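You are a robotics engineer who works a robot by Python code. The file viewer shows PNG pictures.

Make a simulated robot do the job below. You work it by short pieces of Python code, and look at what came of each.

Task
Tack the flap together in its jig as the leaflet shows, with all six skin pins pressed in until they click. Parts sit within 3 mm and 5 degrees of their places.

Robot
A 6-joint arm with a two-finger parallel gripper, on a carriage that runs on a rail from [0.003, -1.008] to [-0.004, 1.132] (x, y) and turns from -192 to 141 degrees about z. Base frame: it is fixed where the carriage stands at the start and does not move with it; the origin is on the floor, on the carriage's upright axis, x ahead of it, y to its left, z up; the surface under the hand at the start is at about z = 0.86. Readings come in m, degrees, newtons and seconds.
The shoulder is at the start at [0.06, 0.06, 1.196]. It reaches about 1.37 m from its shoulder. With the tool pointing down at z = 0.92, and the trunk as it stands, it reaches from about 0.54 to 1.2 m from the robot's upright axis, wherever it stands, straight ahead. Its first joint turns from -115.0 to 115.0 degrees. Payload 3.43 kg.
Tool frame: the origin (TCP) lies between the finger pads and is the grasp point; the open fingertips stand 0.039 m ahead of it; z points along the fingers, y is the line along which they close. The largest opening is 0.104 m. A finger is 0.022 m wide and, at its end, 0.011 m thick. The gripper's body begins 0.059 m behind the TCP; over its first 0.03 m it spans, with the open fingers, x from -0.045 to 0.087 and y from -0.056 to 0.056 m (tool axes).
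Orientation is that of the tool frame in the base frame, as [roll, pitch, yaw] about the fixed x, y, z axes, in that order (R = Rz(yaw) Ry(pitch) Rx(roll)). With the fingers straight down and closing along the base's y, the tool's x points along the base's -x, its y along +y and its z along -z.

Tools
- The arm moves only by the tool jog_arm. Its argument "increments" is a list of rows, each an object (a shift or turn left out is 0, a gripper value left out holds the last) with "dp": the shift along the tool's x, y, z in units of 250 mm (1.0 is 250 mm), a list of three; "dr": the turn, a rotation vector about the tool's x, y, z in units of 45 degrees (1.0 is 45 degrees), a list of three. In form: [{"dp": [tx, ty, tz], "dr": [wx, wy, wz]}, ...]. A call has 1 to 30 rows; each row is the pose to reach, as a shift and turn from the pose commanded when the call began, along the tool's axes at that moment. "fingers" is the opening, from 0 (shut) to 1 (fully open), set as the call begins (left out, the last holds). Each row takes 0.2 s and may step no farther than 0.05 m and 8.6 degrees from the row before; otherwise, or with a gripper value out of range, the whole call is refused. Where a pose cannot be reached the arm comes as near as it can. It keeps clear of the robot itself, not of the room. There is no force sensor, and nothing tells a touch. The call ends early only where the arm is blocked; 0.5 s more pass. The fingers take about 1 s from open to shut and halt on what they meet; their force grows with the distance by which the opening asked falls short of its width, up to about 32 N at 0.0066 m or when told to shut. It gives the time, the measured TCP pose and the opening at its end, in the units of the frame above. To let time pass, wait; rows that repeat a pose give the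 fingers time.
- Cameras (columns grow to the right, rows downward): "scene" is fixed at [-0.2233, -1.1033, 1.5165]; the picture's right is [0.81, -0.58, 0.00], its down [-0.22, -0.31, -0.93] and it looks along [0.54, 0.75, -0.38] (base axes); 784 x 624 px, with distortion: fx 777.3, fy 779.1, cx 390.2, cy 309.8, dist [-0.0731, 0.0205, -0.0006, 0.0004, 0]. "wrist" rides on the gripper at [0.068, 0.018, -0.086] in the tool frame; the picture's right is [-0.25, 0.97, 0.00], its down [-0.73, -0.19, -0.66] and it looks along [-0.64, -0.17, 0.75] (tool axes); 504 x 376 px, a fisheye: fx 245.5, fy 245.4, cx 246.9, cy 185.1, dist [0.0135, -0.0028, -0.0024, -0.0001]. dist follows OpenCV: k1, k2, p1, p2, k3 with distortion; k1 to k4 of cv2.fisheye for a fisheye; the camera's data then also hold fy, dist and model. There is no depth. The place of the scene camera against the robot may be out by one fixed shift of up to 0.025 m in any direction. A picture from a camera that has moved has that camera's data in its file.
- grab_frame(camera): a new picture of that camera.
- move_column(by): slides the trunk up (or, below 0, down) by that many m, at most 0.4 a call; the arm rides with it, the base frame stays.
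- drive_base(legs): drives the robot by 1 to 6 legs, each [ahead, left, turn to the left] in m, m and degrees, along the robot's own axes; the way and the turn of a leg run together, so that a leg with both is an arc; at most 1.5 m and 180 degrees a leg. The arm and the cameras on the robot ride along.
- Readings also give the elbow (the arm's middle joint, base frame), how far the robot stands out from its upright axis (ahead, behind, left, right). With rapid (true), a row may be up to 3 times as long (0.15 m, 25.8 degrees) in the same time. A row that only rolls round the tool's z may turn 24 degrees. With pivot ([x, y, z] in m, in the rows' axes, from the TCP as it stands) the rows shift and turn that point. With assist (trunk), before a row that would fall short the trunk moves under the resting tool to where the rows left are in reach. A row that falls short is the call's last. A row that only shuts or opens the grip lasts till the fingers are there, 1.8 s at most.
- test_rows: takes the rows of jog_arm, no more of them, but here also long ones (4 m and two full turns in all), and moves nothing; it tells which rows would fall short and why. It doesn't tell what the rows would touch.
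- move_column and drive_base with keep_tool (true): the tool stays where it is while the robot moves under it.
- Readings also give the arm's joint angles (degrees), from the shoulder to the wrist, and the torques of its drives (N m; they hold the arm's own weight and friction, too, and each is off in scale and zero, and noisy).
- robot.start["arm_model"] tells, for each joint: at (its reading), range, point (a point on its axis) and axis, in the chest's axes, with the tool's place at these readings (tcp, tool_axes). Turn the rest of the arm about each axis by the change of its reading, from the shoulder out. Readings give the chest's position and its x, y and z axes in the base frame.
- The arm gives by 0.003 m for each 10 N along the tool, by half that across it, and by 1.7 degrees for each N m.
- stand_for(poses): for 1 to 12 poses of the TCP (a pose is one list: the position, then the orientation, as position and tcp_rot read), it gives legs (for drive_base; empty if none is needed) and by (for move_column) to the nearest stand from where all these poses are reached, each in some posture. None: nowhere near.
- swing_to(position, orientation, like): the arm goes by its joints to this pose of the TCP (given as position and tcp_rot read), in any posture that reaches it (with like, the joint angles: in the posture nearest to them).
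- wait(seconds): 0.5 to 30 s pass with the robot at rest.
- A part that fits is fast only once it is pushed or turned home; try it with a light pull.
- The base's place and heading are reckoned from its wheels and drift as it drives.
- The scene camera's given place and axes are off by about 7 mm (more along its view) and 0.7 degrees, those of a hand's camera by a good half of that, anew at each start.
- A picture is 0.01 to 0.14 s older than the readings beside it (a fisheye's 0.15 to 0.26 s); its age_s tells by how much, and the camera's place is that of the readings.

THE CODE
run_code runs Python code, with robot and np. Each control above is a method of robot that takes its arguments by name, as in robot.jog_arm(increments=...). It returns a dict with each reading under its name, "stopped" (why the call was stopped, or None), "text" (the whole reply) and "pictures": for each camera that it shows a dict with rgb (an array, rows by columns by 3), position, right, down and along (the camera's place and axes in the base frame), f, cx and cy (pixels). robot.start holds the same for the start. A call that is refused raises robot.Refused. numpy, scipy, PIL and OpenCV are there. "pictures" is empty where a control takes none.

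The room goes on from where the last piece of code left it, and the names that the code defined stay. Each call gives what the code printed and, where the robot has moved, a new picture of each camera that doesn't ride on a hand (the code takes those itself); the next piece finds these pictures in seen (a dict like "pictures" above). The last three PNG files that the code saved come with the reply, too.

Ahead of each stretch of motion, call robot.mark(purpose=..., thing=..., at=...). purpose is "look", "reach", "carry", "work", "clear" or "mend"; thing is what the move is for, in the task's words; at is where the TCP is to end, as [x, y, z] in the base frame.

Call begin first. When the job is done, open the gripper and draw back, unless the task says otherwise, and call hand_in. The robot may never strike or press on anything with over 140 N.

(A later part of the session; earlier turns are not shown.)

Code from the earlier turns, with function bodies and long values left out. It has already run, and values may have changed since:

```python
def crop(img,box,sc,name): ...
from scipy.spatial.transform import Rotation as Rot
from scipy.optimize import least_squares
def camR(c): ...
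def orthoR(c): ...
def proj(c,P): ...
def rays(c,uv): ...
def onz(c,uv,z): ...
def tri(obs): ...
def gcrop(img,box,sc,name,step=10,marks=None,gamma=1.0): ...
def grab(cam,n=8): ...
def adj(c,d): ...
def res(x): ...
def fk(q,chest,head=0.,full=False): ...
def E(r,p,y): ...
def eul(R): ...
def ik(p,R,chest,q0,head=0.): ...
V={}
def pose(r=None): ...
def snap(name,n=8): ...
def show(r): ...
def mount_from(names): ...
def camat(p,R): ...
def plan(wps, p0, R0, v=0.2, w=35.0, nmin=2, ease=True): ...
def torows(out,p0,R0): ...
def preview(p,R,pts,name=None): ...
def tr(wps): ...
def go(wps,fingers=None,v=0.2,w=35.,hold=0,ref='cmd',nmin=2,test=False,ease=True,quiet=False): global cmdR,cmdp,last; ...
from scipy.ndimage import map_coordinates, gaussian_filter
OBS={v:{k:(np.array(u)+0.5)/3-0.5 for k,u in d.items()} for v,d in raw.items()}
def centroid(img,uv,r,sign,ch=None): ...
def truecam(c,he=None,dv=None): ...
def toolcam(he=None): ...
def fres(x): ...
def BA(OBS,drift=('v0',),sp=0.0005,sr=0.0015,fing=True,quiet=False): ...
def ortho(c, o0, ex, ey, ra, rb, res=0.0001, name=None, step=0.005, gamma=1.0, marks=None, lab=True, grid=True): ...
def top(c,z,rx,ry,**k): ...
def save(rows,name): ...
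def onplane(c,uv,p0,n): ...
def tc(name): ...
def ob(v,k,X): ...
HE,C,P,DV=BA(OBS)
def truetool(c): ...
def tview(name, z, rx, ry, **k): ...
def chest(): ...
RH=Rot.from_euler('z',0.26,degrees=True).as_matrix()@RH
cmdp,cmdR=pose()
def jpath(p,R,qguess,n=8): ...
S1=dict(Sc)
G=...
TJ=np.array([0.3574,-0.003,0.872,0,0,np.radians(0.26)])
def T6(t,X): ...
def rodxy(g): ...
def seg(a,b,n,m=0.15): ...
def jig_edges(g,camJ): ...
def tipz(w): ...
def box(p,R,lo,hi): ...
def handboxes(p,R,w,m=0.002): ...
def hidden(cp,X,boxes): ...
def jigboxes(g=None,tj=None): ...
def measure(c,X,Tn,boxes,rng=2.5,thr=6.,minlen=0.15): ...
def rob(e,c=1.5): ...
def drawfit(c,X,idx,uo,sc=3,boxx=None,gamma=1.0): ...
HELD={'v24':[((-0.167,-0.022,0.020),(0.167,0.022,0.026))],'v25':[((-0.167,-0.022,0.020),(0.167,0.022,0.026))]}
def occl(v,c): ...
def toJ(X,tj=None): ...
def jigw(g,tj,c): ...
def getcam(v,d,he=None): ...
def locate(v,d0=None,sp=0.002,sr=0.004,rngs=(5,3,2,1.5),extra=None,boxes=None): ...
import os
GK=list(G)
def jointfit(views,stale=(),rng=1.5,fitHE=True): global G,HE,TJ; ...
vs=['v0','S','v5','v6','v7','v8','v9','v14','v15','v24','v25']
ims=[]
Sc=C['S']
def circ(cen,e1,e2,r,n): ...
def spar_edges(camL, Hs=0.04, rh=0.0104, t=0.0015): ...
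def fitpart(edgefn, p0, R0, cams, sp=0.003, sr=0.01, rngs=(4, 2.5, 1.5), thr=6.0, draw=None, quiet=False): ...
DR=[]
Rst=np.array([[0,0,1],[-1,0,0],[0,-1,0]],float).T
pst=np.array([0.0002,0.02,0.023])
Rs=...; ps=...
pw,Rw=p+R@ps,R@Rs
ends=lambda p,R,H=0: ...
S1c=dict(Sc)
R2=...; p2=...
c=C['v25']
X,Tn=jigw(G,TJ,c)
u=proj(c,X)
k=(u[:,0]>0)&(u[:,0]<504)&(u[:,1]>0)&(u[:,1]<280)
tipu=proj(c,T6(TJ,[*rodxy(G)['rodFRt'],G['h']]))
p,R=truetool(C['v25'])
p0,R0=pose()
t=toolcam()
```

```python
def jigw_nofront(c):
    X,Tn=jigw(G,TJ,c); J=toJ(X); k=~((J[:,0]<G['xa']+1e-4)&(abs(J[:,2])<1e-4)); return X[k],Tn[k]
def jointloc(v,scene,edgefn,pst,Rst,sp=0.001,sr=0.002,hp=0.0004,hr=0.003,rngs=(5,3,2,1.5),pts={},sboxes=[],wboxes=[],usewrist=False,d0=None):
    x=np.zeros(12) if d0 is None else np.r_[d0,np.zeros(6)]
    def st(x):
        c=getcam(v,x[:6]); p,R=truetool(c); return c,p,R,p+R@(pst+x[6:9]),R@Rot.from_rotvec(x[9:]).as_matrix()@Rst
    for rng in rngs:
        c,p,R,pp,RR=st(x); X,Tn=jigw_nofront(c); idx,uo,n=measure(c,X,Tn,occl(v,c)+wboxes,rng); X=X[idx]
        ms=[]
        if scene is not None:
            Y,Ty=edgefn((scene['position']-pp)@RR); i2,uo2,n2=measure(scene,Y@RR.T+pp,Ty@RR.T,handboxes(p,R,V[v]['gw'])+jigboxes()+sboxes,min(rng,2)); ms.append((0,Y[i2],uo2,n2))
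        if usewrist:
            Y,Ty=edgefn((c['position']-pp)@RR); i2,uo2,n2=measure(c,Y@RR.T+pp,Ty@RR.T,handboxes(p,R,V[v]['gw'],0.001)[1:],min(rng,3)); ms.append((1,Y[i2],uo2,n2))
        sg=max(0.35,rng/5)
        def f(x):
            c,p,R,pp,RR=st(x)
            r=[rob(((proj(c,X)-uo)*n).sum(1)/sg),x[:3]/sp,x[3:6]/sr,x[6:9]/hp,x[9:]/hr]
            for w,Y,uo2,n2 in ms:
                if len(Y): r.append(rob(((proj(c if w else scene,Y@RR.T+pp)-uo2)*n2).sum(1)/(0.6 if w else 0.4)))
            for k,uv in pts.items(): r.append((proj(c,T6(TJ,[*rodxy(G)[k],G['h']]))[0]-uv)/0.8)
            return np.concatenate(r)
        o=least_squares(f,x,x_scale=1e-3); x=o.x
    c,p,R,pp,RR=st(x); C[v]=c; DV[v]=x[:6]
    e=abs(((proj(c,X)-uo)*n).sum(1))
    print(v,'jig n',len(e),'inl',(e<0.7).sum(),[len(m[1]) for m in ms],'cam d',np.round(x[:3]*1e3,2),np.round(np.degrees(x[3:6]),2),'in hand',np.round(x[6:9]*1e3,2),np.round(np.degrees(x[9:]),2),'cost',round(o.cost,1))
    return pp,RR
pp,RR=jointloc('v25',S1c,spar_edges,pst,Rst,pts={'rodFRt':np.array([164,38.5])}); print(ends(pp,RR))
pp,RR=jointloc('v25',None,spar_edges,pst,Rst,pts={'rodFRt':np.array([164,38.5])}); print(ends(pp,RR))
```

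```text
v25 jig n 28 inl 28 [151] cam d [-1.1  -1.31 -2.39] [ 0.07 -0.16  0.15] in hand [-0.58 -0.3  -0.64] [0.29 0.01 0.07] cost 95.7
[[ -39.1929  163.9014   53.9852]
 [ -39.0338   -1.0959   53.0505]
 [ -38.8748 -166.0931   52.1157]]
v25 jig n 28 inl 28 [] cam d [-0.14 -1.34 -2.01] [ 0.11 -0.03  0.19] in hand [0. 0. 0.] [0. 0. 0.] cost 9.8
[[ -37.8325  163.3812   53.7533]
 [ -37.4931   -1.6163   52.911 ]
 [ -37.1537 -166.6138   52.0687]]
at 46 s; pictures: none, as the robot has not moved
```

```python
RH2=Rot.from_euler('x',-0.3,degrees=True).as_matrix()@RH
b=cmdp+np.array([0,0.0012,0])
go([(b+[0,0,-0.005],RH2),(b+[0,0,-0.016],RH2)],v=0.02,hold=2); snap('v26')
HELD['v26']=HELD['v25']
def scene(n=8):
    s=dict(Sc); s['rgb']=grab('scene',n)['rgb']; s.pop('_f',None); return s
S1=scene()
pp,RR=jointloc('v26',S1,spar_edges,pst,Rst,d0=DV['v25']); print(ends(pp,RR))
save([gcrop(S1['rgb'],(205,315,265,385),10,None),gcrop(S1['rgb'],(285,375,345,445),10,None)],'w3.png')
```

```text
t 47.9 p [0.2978, -0.0018, 0.9314] rot [-89.9, -0.3, -89.8] w 0.04 q [9.7, 72.7, 0.0, 136.2, 96.6, 93.7, 61.0] tau [0.66, -60.31, 0.42, 5.97, -0.4, 1.6, -0.1] chest [-0.0018, 0.5417, 1.1946] stop None
   err mm [1.8 0.  0.4] deg [ 0.   -0.1  -0.06]
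v26 jig n 23 inl 22 [144] cam d [-1.42 -2.1  -3.28] [ 0.02 -0.24  0.02] in hand [ 0.03  0.88 -0.53] [ 0.59 -0.03 -0.17] cost 136.3
[[ -39.4137  164.2175   34.2009]
 [ -39.6575   -0.7771   35.5152]
 [ -39.9013 -165.7717   36.8294]]
at 48 s; pictures: scene, w3.png
```

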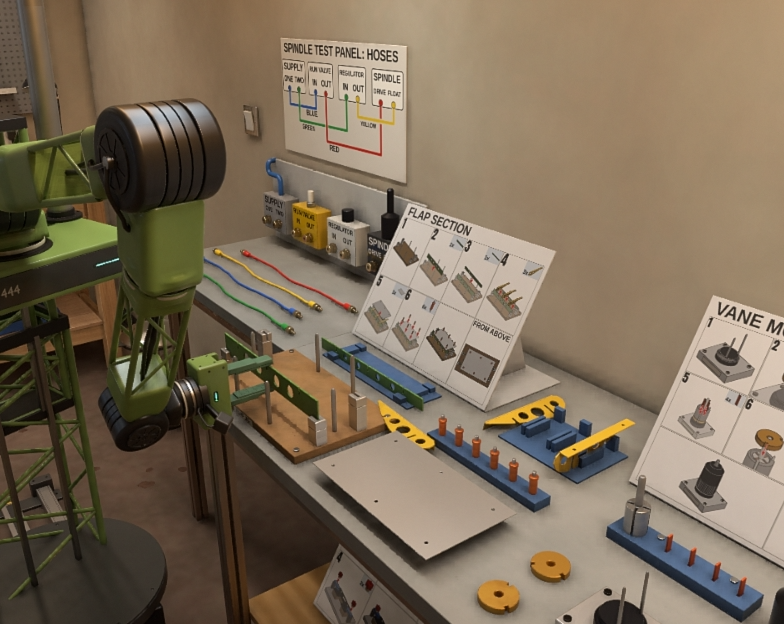

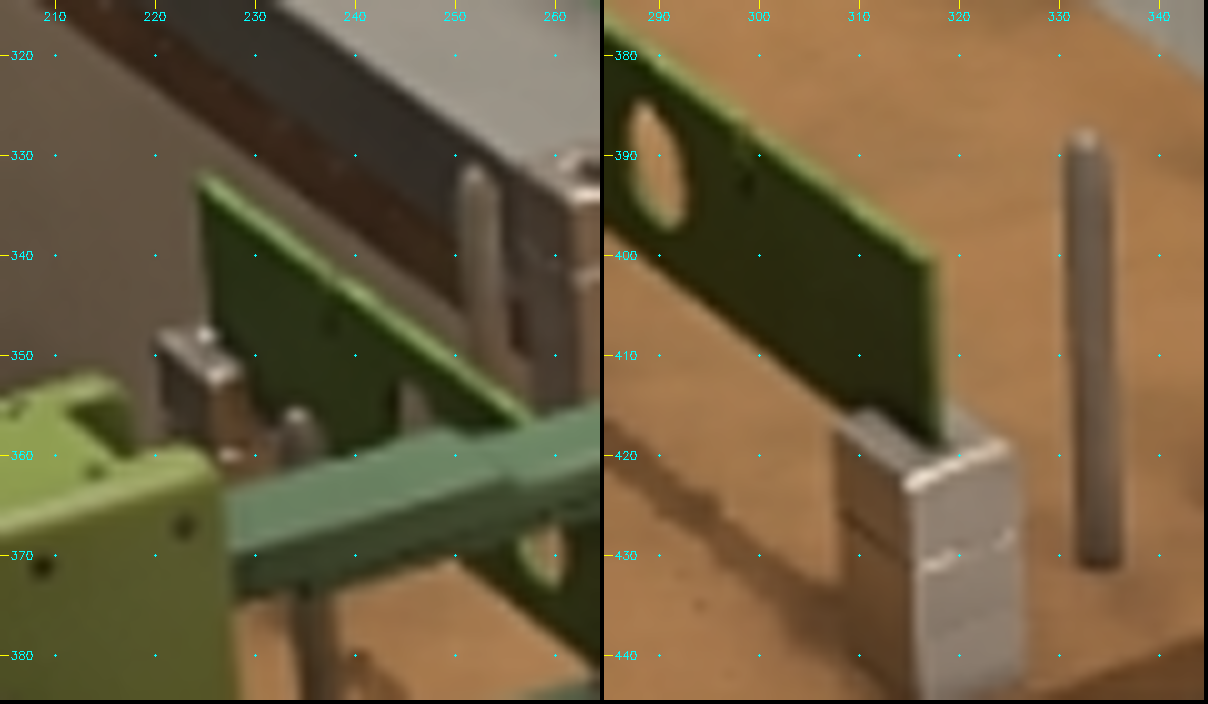

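```python
robot.mark(purpose='work',thing='tall spar',at=[0.296,-0.002,0.922])
RH3=Rot.from_euler('x',-0.1,degrees=True).as_matrix()@RH
go([(cmdp+[0,0.0003,-0.009],RH3)],v=0.02,hold=2); snap('v27'); HELD['v27']=HELD['v25']
S1=scene()
pp,RR=jointloc('v27',S1,spar_edges,pst,Rst,d0=DV['v26'],sp=0.002); print(ends(pp,RR))
save([gcrop(S1['rgb'],(205,315,265,385),10,None),gcrop(S1['rgb'],(285,375,345,445),10,None)],'w3.png')
```

```text
t 49.0 p [0.297, -0.0012, 0.9236] rot [-89.9, -0.1, -89.8] w 0.04 q [9.6, 73.6, 0.0, 135.7, 96.5, 93.9, 60.8] tau [0.64, -58.52, 0.01, 5.08, -0.41, 0.3, -0.2] chest [-0.0019, 0.5417, 1.1947] stop None
   err mm [1.  0.3 1.6] deg [ 0.   -0.1  -0.06]
v27 jig n 23 inl 22 [138] cam d [-1.47 -1.15 -3.16] [ 0.02 -0.31  0.01] in hand [ 0.05  0.62 -0.22] [ 0.52 -0.01 -0.19] cost 124.4
[[ -39.4811  164.2949   26.2141]
 [ -39.6028   -0.7036   26.8985]
 [ -39.7245 -165.7022   27.583 ]]
at 49 s; pictures: scene, w3.png
```

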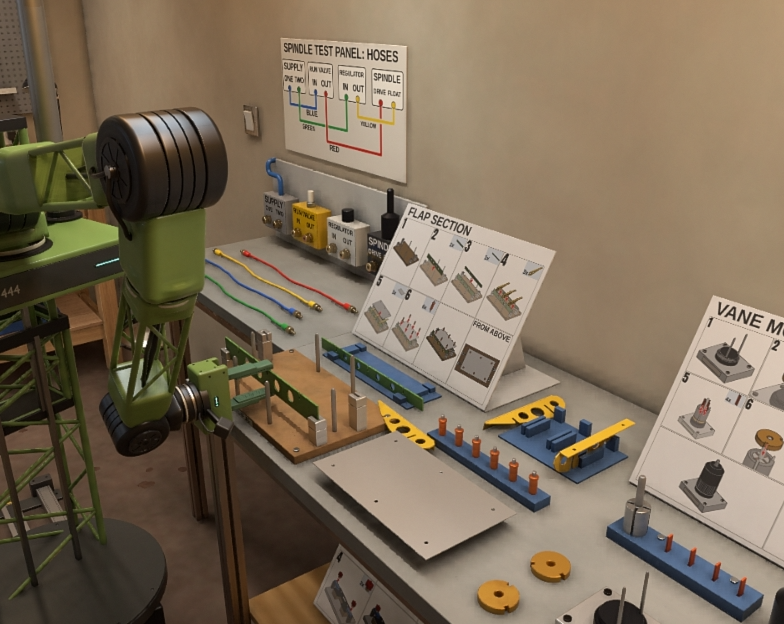

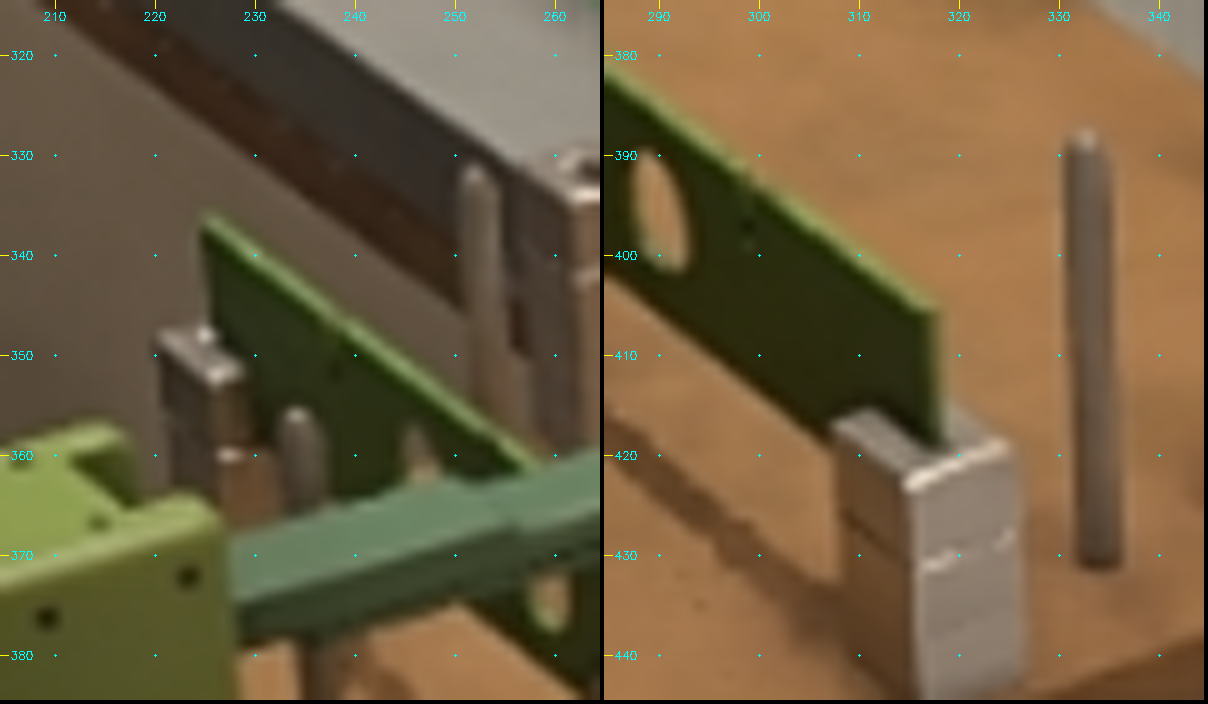

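```python
robot.mark(purpose='clear',thing='tall spar',at=[0.30,-0.15,1.05])
b=cmdp.copy()
go([(b+[0,0,0.001],RH)],fingers=0.5,hold=1,quiet=True)
go([(b+[-0.022,0,0.003],RH),(b+[-0.028,0,0.05],RH),((0.275,-0.01,1.02),RH)],v=0.1)
Rd=E(180,0,69.4); p1=np.array([0.30,-0.152,1.04])
W=jpath(p1,Rd,[-7,42,0,118,0,22,44]); p0=cmdp.copy()
W2=[(p0+(p1-p0)*t+np.array([0,0,0.015*np.sin(np.pi*t)]),R) for t,(p,R) in zip(np.arange(1,9)/8,W)]
go(W2,v=0.2,w=38,hold=2,fingers=0.22); snap('v28')
S1=scene()
def spar_w(x,z): 
    return T6(TJ,[x,0,z])[0],Rot.from_rotvec(TJ[3:]).as_matrix()
pp,RR=fitpart(spar_edges,*spar_w(-0.0385,0.028),[(S1,handboxes(*pose(),0.02)+jigboxes())],sp=np.array([0.0003,0.0005,0.003]),sr=np.array([0.01,0.005,0.001]),rngs=(2,1.5)); print(ends(pp,RR))
gcrop(V['v28']['rgb'],(0,0,504,280),3,'w1.png',step=50)
```

```text
t 51.4 p [0.2763, -0.0094, 1.0196] rot [-89.9, -0.2, -89.8] w 0.0522 q [12.2, 63.7, 0.0, 140.2, 94.6, 92.0, 66.1] tau [0.66, -57.53, 0.19, 4.26, -0.64, 1.25, -0.02] chest [-0.0018, 0.5415, 1.1946] stop None
   err mm [ 1.3  0.6 -0.4] deg [-0.2  -0.1  -0.06]
t 57.0 p [0.2998, -0.1508, 1.0406] rot [179.9, -0.1, 69.2] w 0.0225 q [-6.7, 42.4, 0.0, 118.2, 0.4, 19.3, 44.4] tau [0.2, -55.2, 0.41, -7.51, -0.11, 0.03, -0.01] chest [-0.0018, 0.5415, 1.1946] stop None
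   err mm [-0.2  1.2  0.6] deg [ 0.06 -0.13 -0.2 ]
fit n [181] inl [144] med [0.36] d [ 0.25  0.08 -1.28] [-0.19 -2.28 -0.01] sd [0.2  0.4  0.25] [0.08 0.21 0.04]
[[ -38.2222  165.0769   26.1422]
 [ -38.2573    0.078    26.72  ]
 [ -38.2923 -164.921    27.2978]]
at 57 s; pictures: scene, w1.png
```

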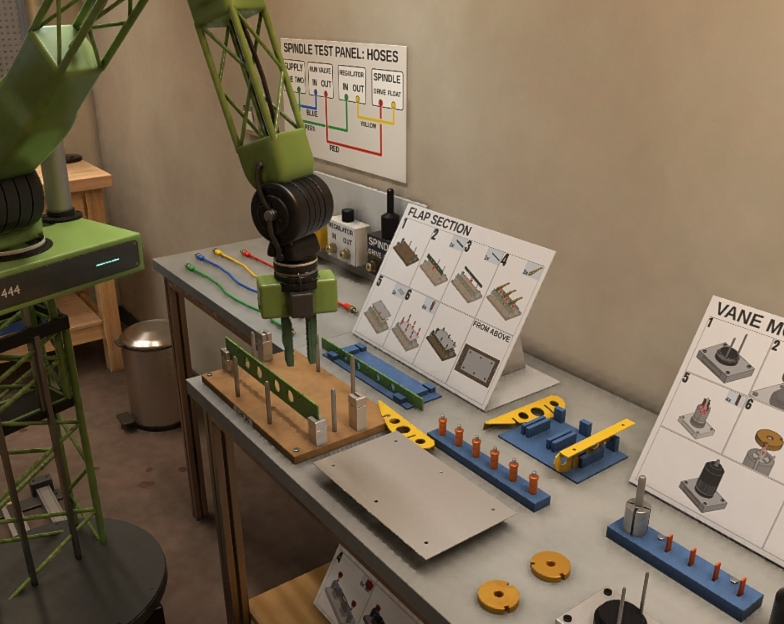

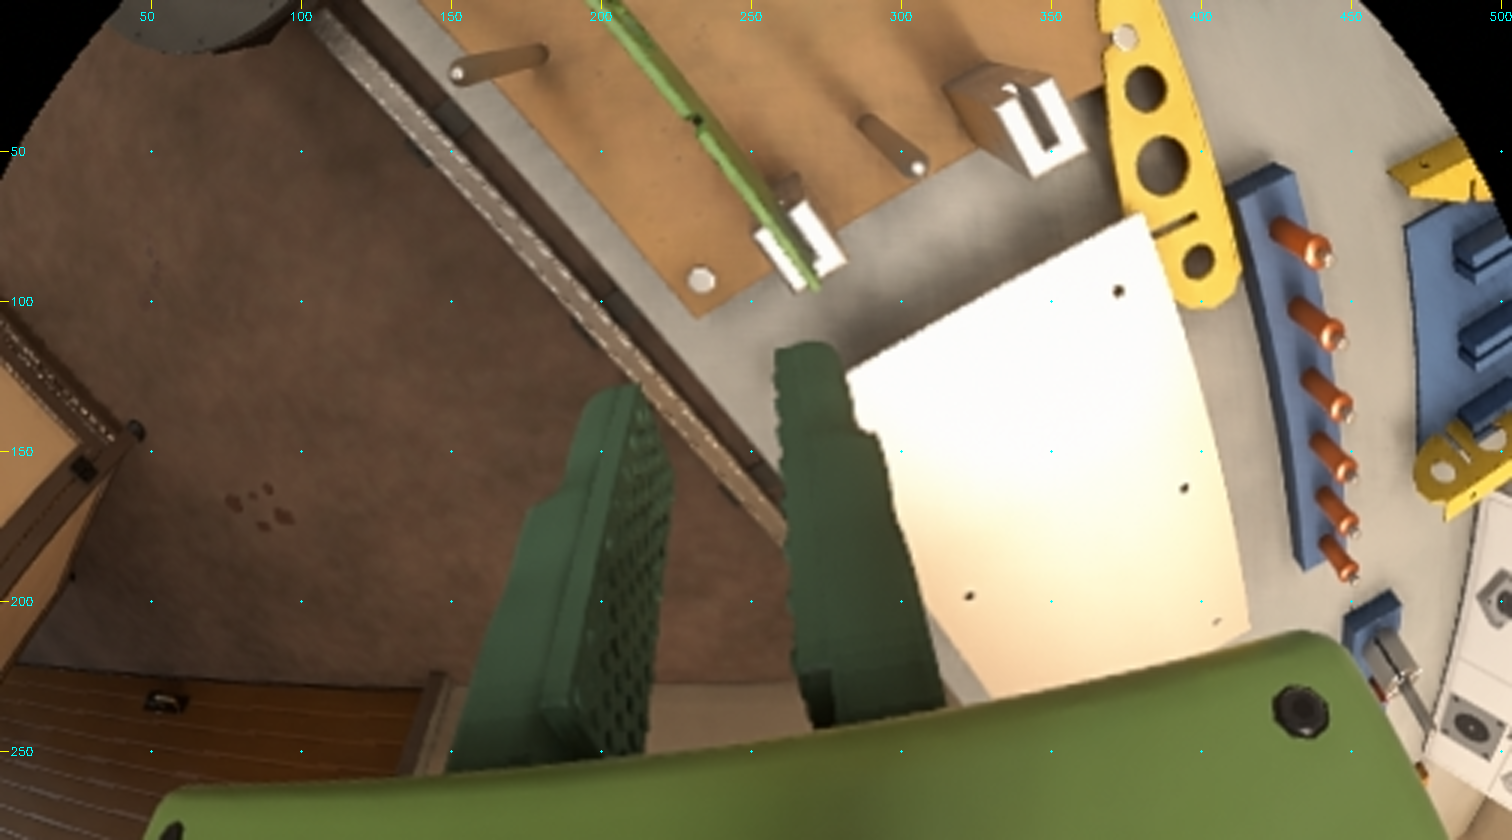

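```python
robot.mark(purpose='reach',thing='short spar',at=[0.527,-0.002,0.891])
last=robot.drive_base(legs=[[0,0,21]]); show(last); cmdp,cmdR=pose(); print(chest())
Ry=E(180,0,90.5)
go([((0.5265,-0.0025,0.96),Ry),((0.5265,-0.0025,0.915),Ry)],v=0.12,hold=2); snap('v29')
p,R=pose()
save([tview('v29',p[2]-0.8858,(-0.12,0.07),(-0.02,0.02),res=0.00018)],'w1.png')
```

```text
t 58.4 p [0.531, 0.0058, 1.0408] rot [-180.0, 0.2, 90.4] w 0.0225 q [-6.7, 42.4, 0.0, 118.2, -0.1, 19.3, 45.0] tau [3.79, -55.36, 0.5, -7.01, -0.01, -0.07, -0.05] chest [-0.0017, 0.542, 1.1946] stop None
(array([-0.0017,  0.542 ,  1.1946]), np.float64(-51.41445887436305))
t 60.0 p [0.5264, -0.0024, 0.9149] rot [179.9, -0.1, 90.3] w 0.0225 q [-6.0, 52.8, 0.0, 117.8, 0.8, 9.4, 43.3] tau [0.54, -59.7, 0.39, -4.25, 0.06, -0.16, -0.06] chest [-0.002, 0.5418, 1.1947] stop None
   err mm [-0.1  0.1 -0.1] deg [ 0.1 -0.1 -0.2]
at 60 s; pictures: scene, w1.png
```

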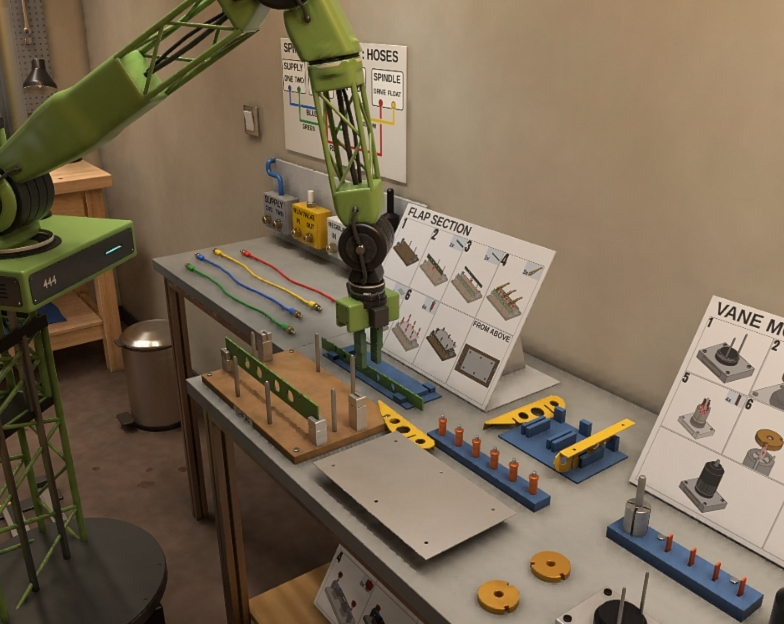

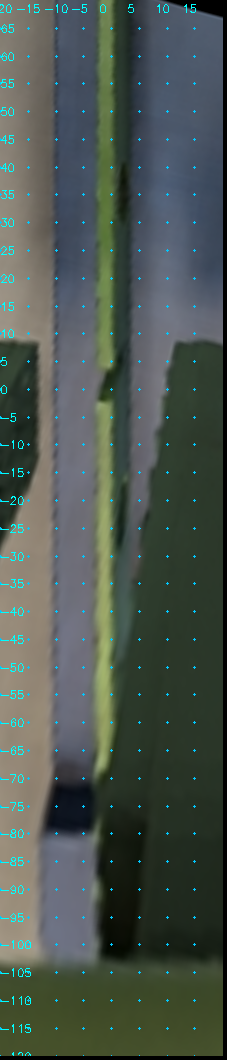

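```python
go([(cmdp+[-0.0009,0.0008,-0.024],Ry)],v=0.05)
go([(cmdp,Ry)],fingers=0.0,hold=1); snap('v30')
robot.mark(purpose='carry',thing='short spar',at=[0.396,-0.003,0.935])
go([(cmdp+[0,0,0.004],Ry)],v=0.02); snap('v31')
go([(cmdp+[0,0,0.012],Ry)],v=0.03); snap('v32')
save([tview(v,0.005,(-0.01,0.07),(-0.015,0.015),res=0.0001,gamma=0.7) for v in('v30','v31','v32')],'w1.png')
```

```text
t 61.0 p [0.5253, -0.0011, 0.8906] rot [179.9, -0.1, 90.3] w 0.0225 q [-5.9, 54.8, 0.0, 117.6, 1.0, 7.5, 43.1] tau [0.11, -60.61, 0.35, -4.33, 0.07, -0.05, 0.0] chest [-0.0019, 0.5416, 1.1946] stop None
   err mm [-0.3  0.6 -0.4] deg [ 0.1 -0.1 -0.2]
t 62.1 p [0.5253, -0.001, 0.8906] rot [179.9, -0.1, 90.3] w 0.0028 q [-6.0, 54.8, 0.0, 117.6, 1.0, 7.5, 43.1] tau [0.27, -61.22, 0.61, -4.5, -0.78, -0.22, 0.65] chest [-0.0019, 0.5417, 1.1946] stop None
   err mm [-0.3  0.7 -0.4] deg [ 0.1 -0.1 -0.2]
t 63.0 p [0.5261, -0.0022, 0.8936] rot [179.9, -0.1, 90.3] w 0.0028 q [-6.0, 54.5, 0.0, 117.7, 1.0, 7.8, 43.2] tau [0.35, -60.84, 0.55, -4.37, -0.06, -0.14, 0.05] chest [-0.0019, 0.5416, 1.1946] stop None
   err mm [ 0.5 -0.5 -1.4] deg [ 0.1 -0.1 -0.2]
t 63.8 p [0.5258, -0.0017, 0.9078] rot [179.8, 0.0, 90.3] w 0.0028 q [-6.0, 53.4, 0.0, 117.9, 0.9, 8.5, 43.2] tau [0.53, -60.08, 0.5, -4.36, -0.01, 0.02, 0.01] chest [-0.002, 0.5417, 1.1946] stop None
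   err mm [0.2 0.  0.8] deg [ 0.  -0.2 -0.2]
at 64 s; pictures: scene, w1.png
```

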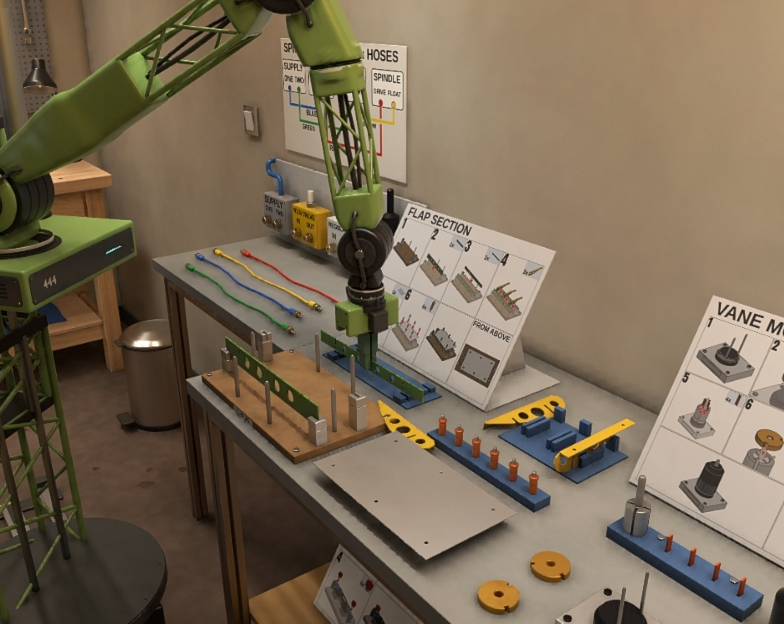

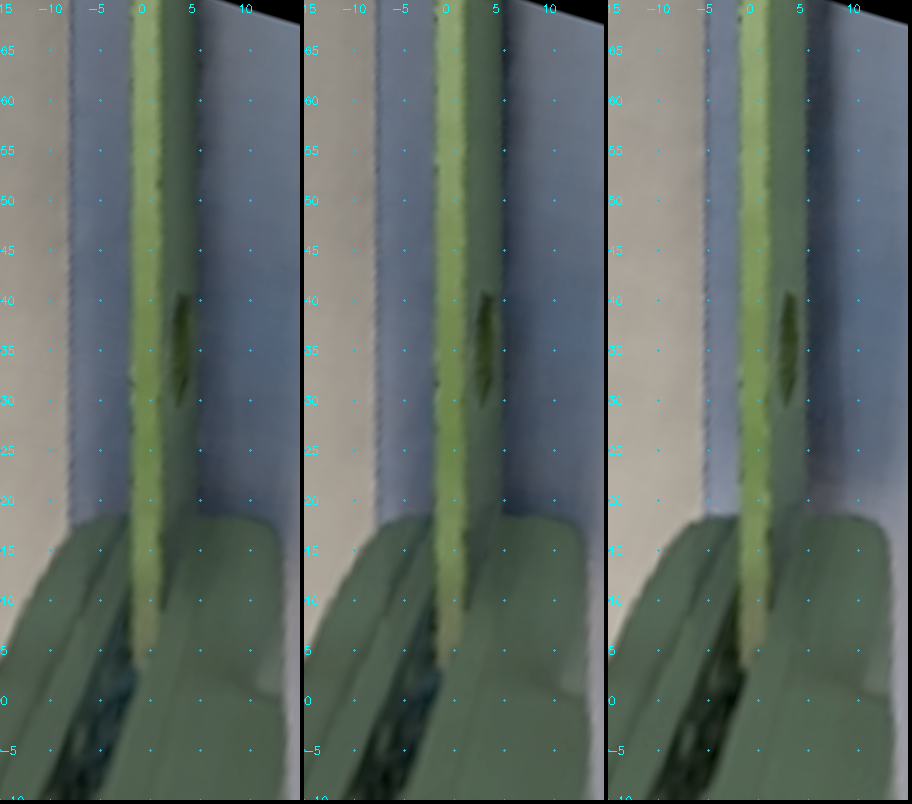

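```python
Ry=E(180,0,90.45)
go([((0.524,-0.002,0.96),Ry),((0.50,-0.002,0.994),Ry),((0.45,-0.003,0.998),Ry),((0.405,-0.003,0.99),Ry),((0.3955,-0.003,0.969),Ry)],v=0.09,hold=3); snap('v33')
HELD['v33']=[((-0.167,-0.003,0.003),(0.167,0.003,0.031))]
S1=scene()
gcrop(V['v33']['rgb'],(0,0,504,280),3,'w1.png',step=50)
save([gcrop(S1['rgb'],(240,300,300,370),10,None),gcrop(S1['rgb'],(325,355,385,425),10,None)],'w3.png')
```

```text
t 66.9 p [0.3961, -0.0024, 0.9691] rot [-179.8, -0.2, 90.5] w 0.0028 q [2.7, 46.4, 0.0, 128.9, 0.4, 5.1, 35.0] tau [0.52, -54.89, 0.52, -3.71, -0.08, 0.04, -0.01] chest [-0.0018, 0.5416, 1.1946] stop None
   err mm [0.6 0.6 0.1] deg [0.2  0.2  0.05]
at 67 s; pictures: scene, w1.png, w3.png
```

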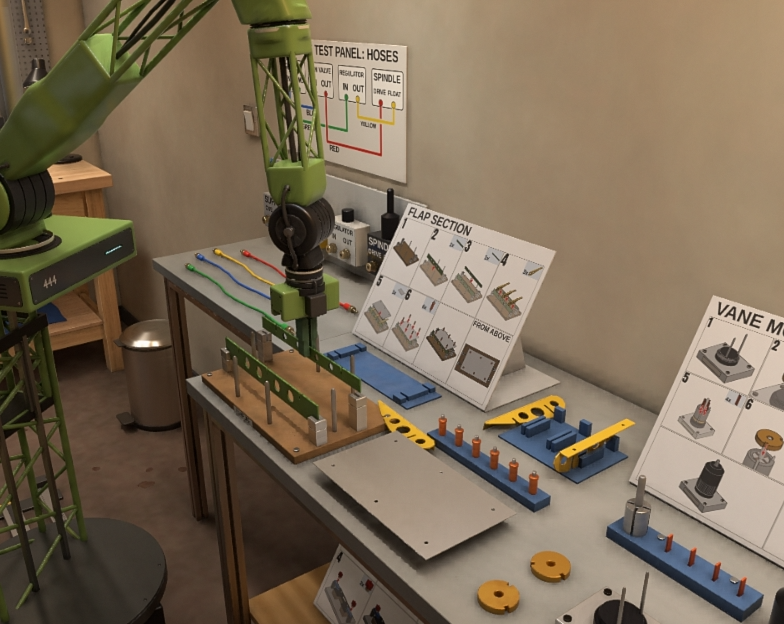

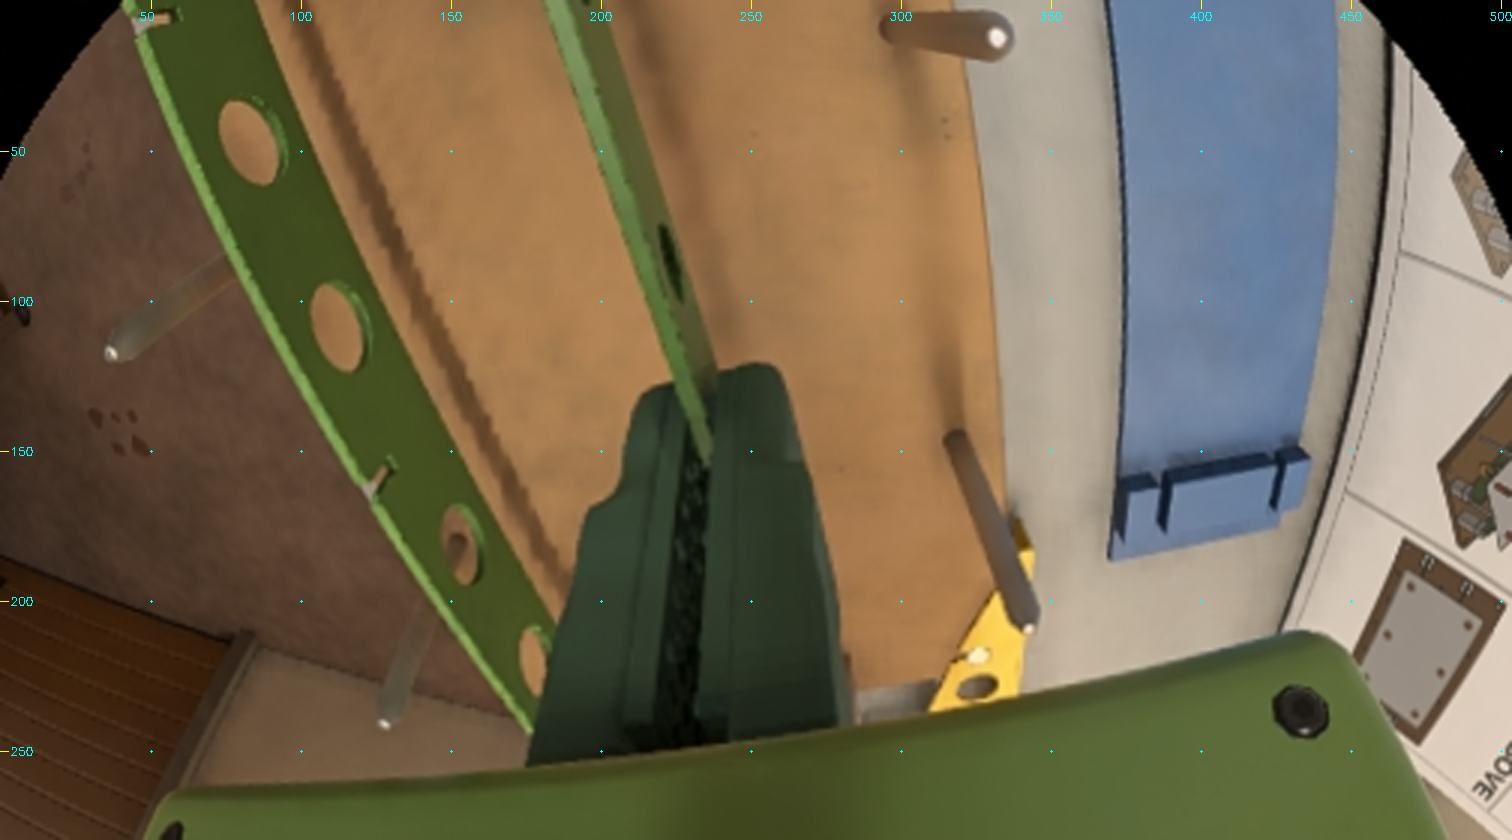

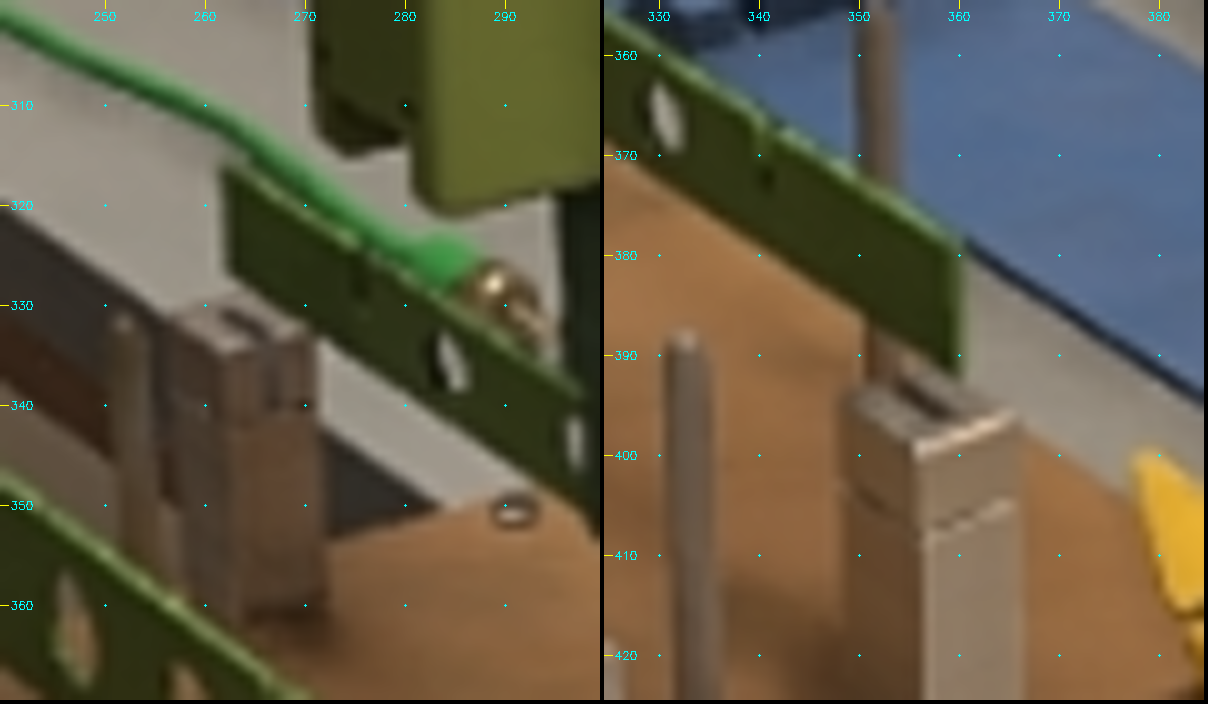

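```python
RJ=Rot.from_rotvec(TJ[3:]).as_matrix()
SPARBOX=[box(TJ[:3],RJ,(-0.042,-0.166,0.027),(-0.036,0.166,0.069))]
def tips(v,names,r=3.0):
    c=tc(v); out={}
    for k in names:
        u=proj(c,T6(TJ,[*rodxy(G)[k],G['h']]))[0]
        g=gaussian_filter(c['rgb'][...,2].astype(float),1.0); x,y=int(round(u[0])),int(round(u[1]))
        if not(6<x<498 and 6<y<260): continue
        w=g[y-5:y+6,x-5:x+6]; j,i=np.unravel_index(w.argmax(),w.shape)
        out[k]=centroid(c['rgb'],(x-5+i,y-5+j),max(r,0.0028*245/np.linalg.norm(c['position']-T6(TJ,[*rodxy(G)[k],G['h']])[0])),1,2)
    return out
T=tips('v33',['rodBLt','rodBRt','rodFLt','rodFRt']); print(T)
short_edges=lambda c:spar_edges(c,0.024,0.0062)
Rs2=np.array([[0,1,0],[1,0,0],[0,0,-1]],float).T; ps2=np.array([0.0004,-0.0001,0.029])
for sc in(None,S1):
    pp,RR=jointloc('v33',sc,short_edges,ps2,Rs2,pts=T,wboxes=SPARBOX,sboxes=SPARBOX,usewrist=True); print(ends(pp,RR))
```

```text
{'rodBLt': array([332.0195,  11.9773]), 'rodBRt': array([342.5348, 209.1267]), 'rodFLt': array([ 36.9956, 116.9832]), 'rodFRt': array([127.7411, 240.8509])}
v33 jig n 60 inl 58 [32] cam d [ 1.37 -0.64  1.76] [ 0.04  0.04 -0.12] in hand [-0.39 -0.34 -0.17] [ 0.01  0.05 -0.1 ] cost 21.2
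[[  39.7711  165.0782   69.7497]
 [  40.2565    0.0813   68.8553]
 [  40.7419 -164.9155   67.961 ]]
v33 jig n 60 inl 58 [140, 32] cam d [ 1.42 -0.62  1.43] [ 0.02  0.03 -0.13] in hand [-0.63 -0.4   0.42] [-0.04  0.01 -0.14] cost 67.0
[[  39.655   164.8304   68.6876]
 [  40.2492   -0.167    67.9652]
 [  40.8433 -165.1643   67.2428]]
at 67 s; pictures: none, as the robot has not moved
```

```python
def rot(ax,a): return Rot.from_euler(ax,a,degrees=True).as_matrix()
Ry=rot('z',-0.2)@rot('x',-0.25)@cmdR
b=cmdp+[-0.0018,0,0]
go([(b+[0,0,-0.004],Ry),(b+[0,0,-0.015],Ry)],v=0.02,hold=2); snap('v34'); HELD['v34']=HELD['v33']
S1=scene(); T=tips('v34',['rodBLt','rodBRt','rodFLt','rodFRt'])
pp,RR=jointloc('v34',S1,short_edges,ps2,Rs2,pts=T,wboxes=SPARBOX,sboxes=SPARBOX,usewrist=True,d0=DV['v33']); print(ends(pp,RR))
save([gcrop(S1['rgb'],(240,300,300,370),10,None),gcrop(S1['rgb'],(325,355,385,425),10,None)],'w3.png')
```

```text
t 68.2 p [0.393, -0.0042, 0.9548] rot [179.9, 0.3, 90.2] w 0.0028 q [2.9, 47.7, 0.0, 129.2, -2.1, 2.8, 37.5] tau [0.48, -53.73, 0.41, -3.17, 0.0, -0.06, -0.05] chest [-0.002, 0.5417, 1.1946] stop None
   err mm [-0.7 -1.2  0.8] deg [-0.05 -0.1  -0.05]
v34 jig n 57 inl 50 [153, 33] cam d [2.59 1.11 0.67] [-0.23 -0.04  0.01] in hand [-0.76 -0.32  1.14] [-0.17 -1.23 -0.18] cost 177.1
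[[  37.7887  163.7301   46.8239]
 [  38.1272   -1.1831   52.1637]
 [  38.4657 -166.0963   57.5036]]
at 68 s; pictures: scene, w3.png
```

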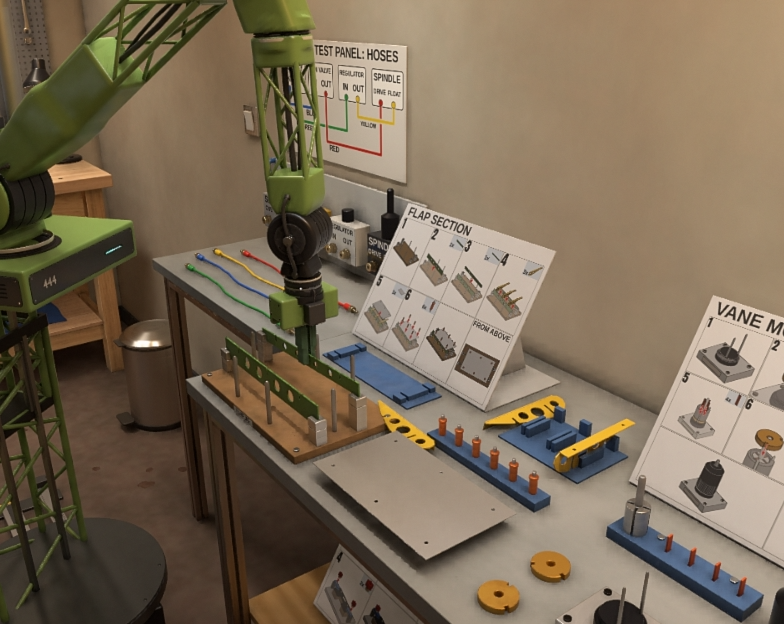

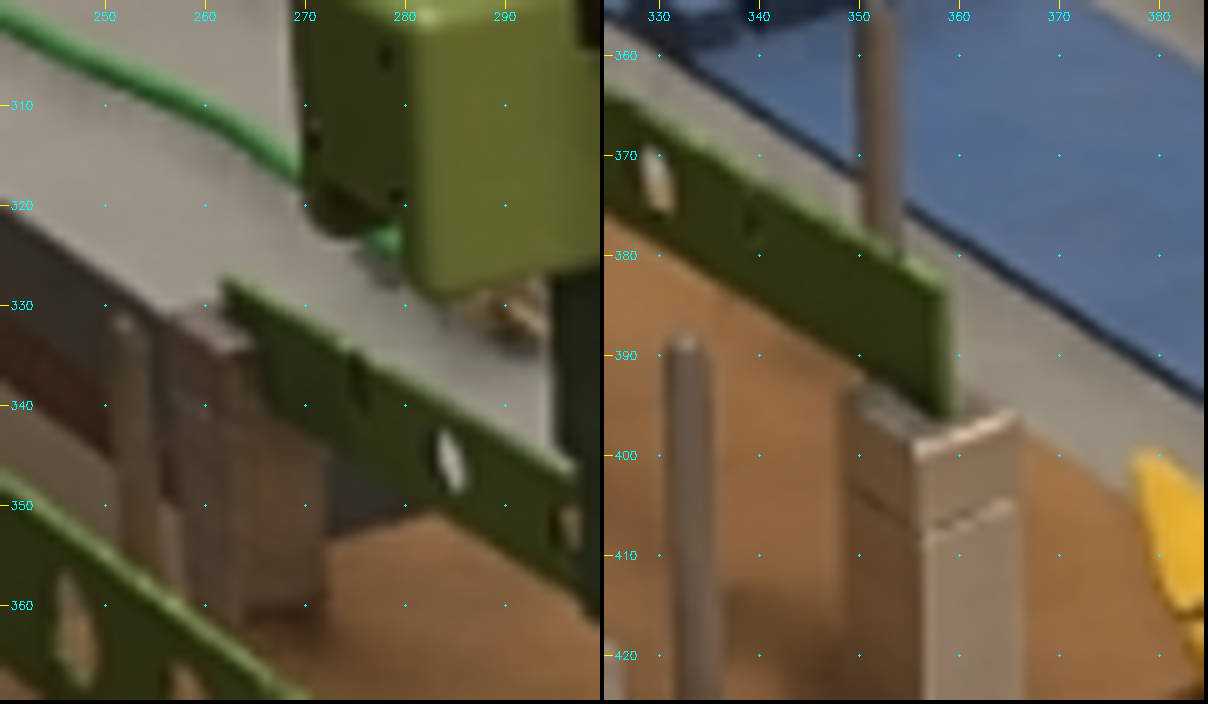

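```python
robot.mark(purpose='work',thing='short spar',at=[0.394,-0.002,0.945])
b=cmdp+[0.0003,0.002,0]
go([(b,Ry),(b+[0,0,-0.006],Ry)],v=0.012,hold=2); snap('v35'); HELD['v35']=HELD['v33']
S1=scene(); T=tips('v35',['rodBLt','rodBRt','rodFLt','rodFRt'])
pp,RR=jointloc('v35',S1,short_edges,ps2,Rs2,pts=T,wboxes=SPARBOX,sboxes=SPARBOX,usewrist=True,d0=DV['v33'],hr=np.array([0.003,0.03,0.003]),hp=0.0007); print(ends(pp,RR))
save([gcrop(S1['rgb'],(240,300,300,370),10,None),gcrop(S1['rgb'],(325,355,385,425),10,None)],'w3.png')
```

```text
t 69.5 p [0.3943, -0.0014, 0.9484] rot [-179.8, -0.4, 90.1] w 0.0028 q [2.8, 48.3, 0.0, 129.0, 1.6, 3.1, 34.0] tau [-0.8, -54.69, 0.28, -1.44, 0.17, 0.24, -0.09] chest [-0.0019, 0.5416, 1.1946] stop None
   err mm [ 0.3 -0.4  0.4] deg [ 0.65  0.2  -0.15]
v35 jig n 64 inl 61 [152, 35] cam d [1.61 1.23 0.75] [-0.02 -0.19 -0.1 ] in hand [-1.7  -0.71  1.8 ] [-0.25 -1.28 -0.04] cost 251.5
[[  38.0546  165.0524   44.12  ]
 [  37.9804    0.0746   46.824 ]
 [  37.9062 -164.9033   49.528 ]]
at 70 s; pictures: scene, w3.png
```

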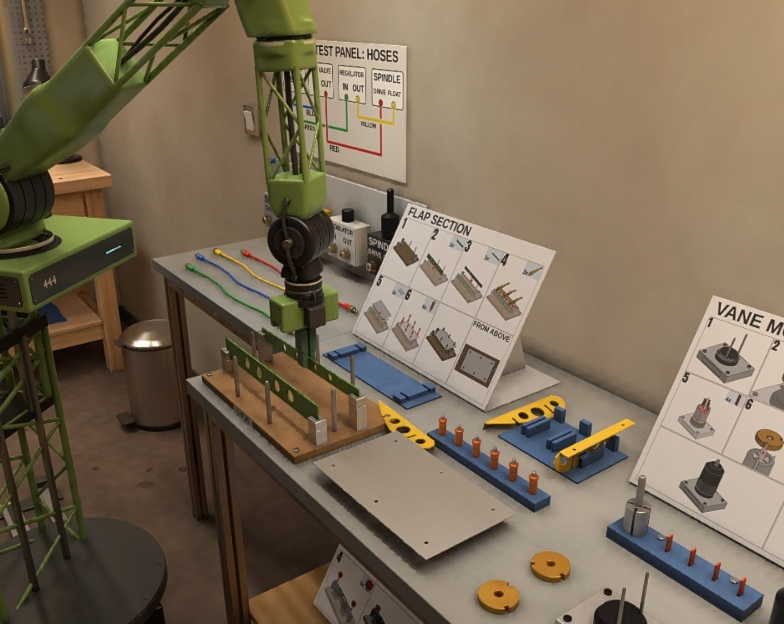

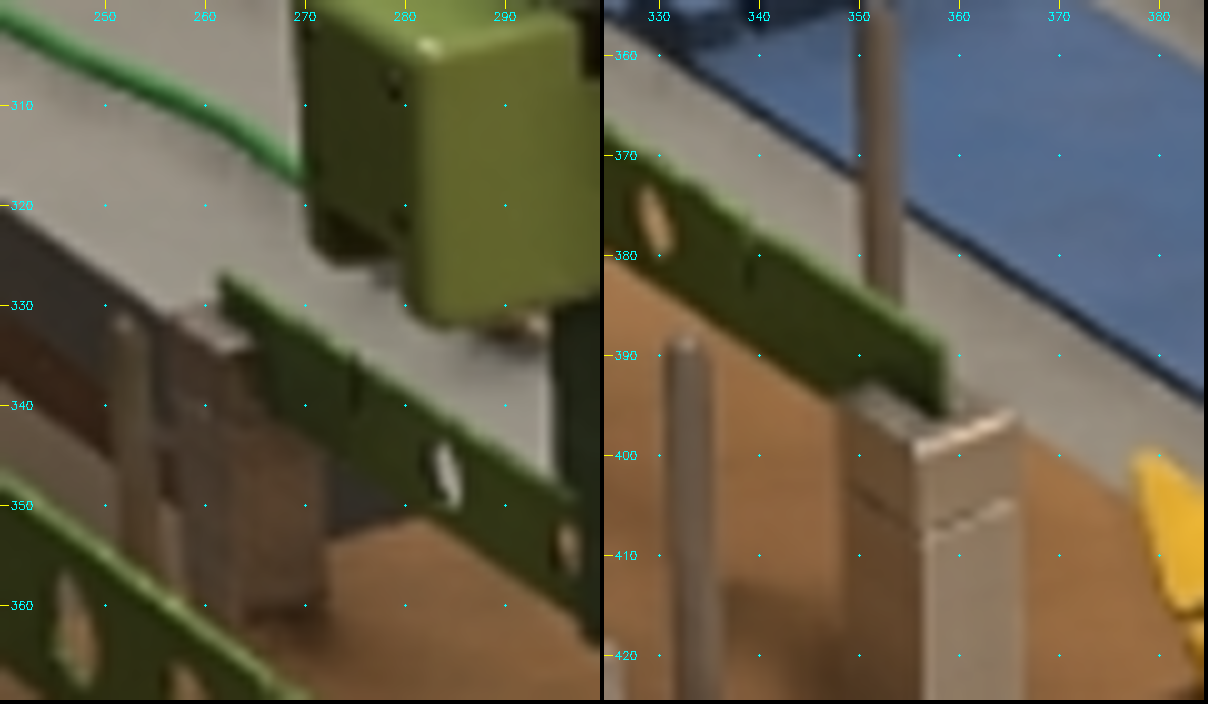

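```python
Ry=rot('x',0.8)@cmdR
go([(cmdp+[0,0,-0.004],Ry)],v=0.012,w=3,hold=2); snap('v36'); HELD['v36']=HELD['v33']
S1=scene(); T=tips('v36',['rodBLt','rodBRt','rodFLt','rodFRt'])
pp,RR=fitpart(short_edges,*spar_w(0.0385,0.0444),[(S1,handboxes(*pose(),0.003)+jigboxes()+SPARBOX)],sp=np.array([0.0003,0.0005,0.003]),sr=np.array([0.02,0.005,0.001]),rngs=(2,1.5)); print(ends(pp,RR))
save([gcrop(S1['rgb'],(240,300,300,370),10,None),gcrop(S1['rgb'],(325,355,385,425),10,None)],'w3.png')
```

```text
t 70.4 p [0.3929, -0.0005, 0.9454] rot [-180.0, -0.5, 90.1] w 0.0028 q [2.9, 48.5, 0.0, 129.0, 5.6, 3.0, 30.0] tau [-1.37, -50.48, -0.2, -0.28, -0.64, 0.4, 0.44] chest [-0.0021, 0.5416, 1.1947] stop None
   err mm [-1.1  0.5  1.4] deg [-0.05  0.   -0.15]
fit n [144] inl [116] med [0.35] d [-0.14  0.53 -0.17] [-0.14 -1.04 -0.04] sd [0.21 0.37 0.23] [0.08 0.26 0.04]
[[  38.4639  165.5325   43.8126]
 [  38.3595    0.5331   44.2285]
 [  38.255  -164.4663   44.6443]]
at 70 s; pictures: scene, w3.png
```

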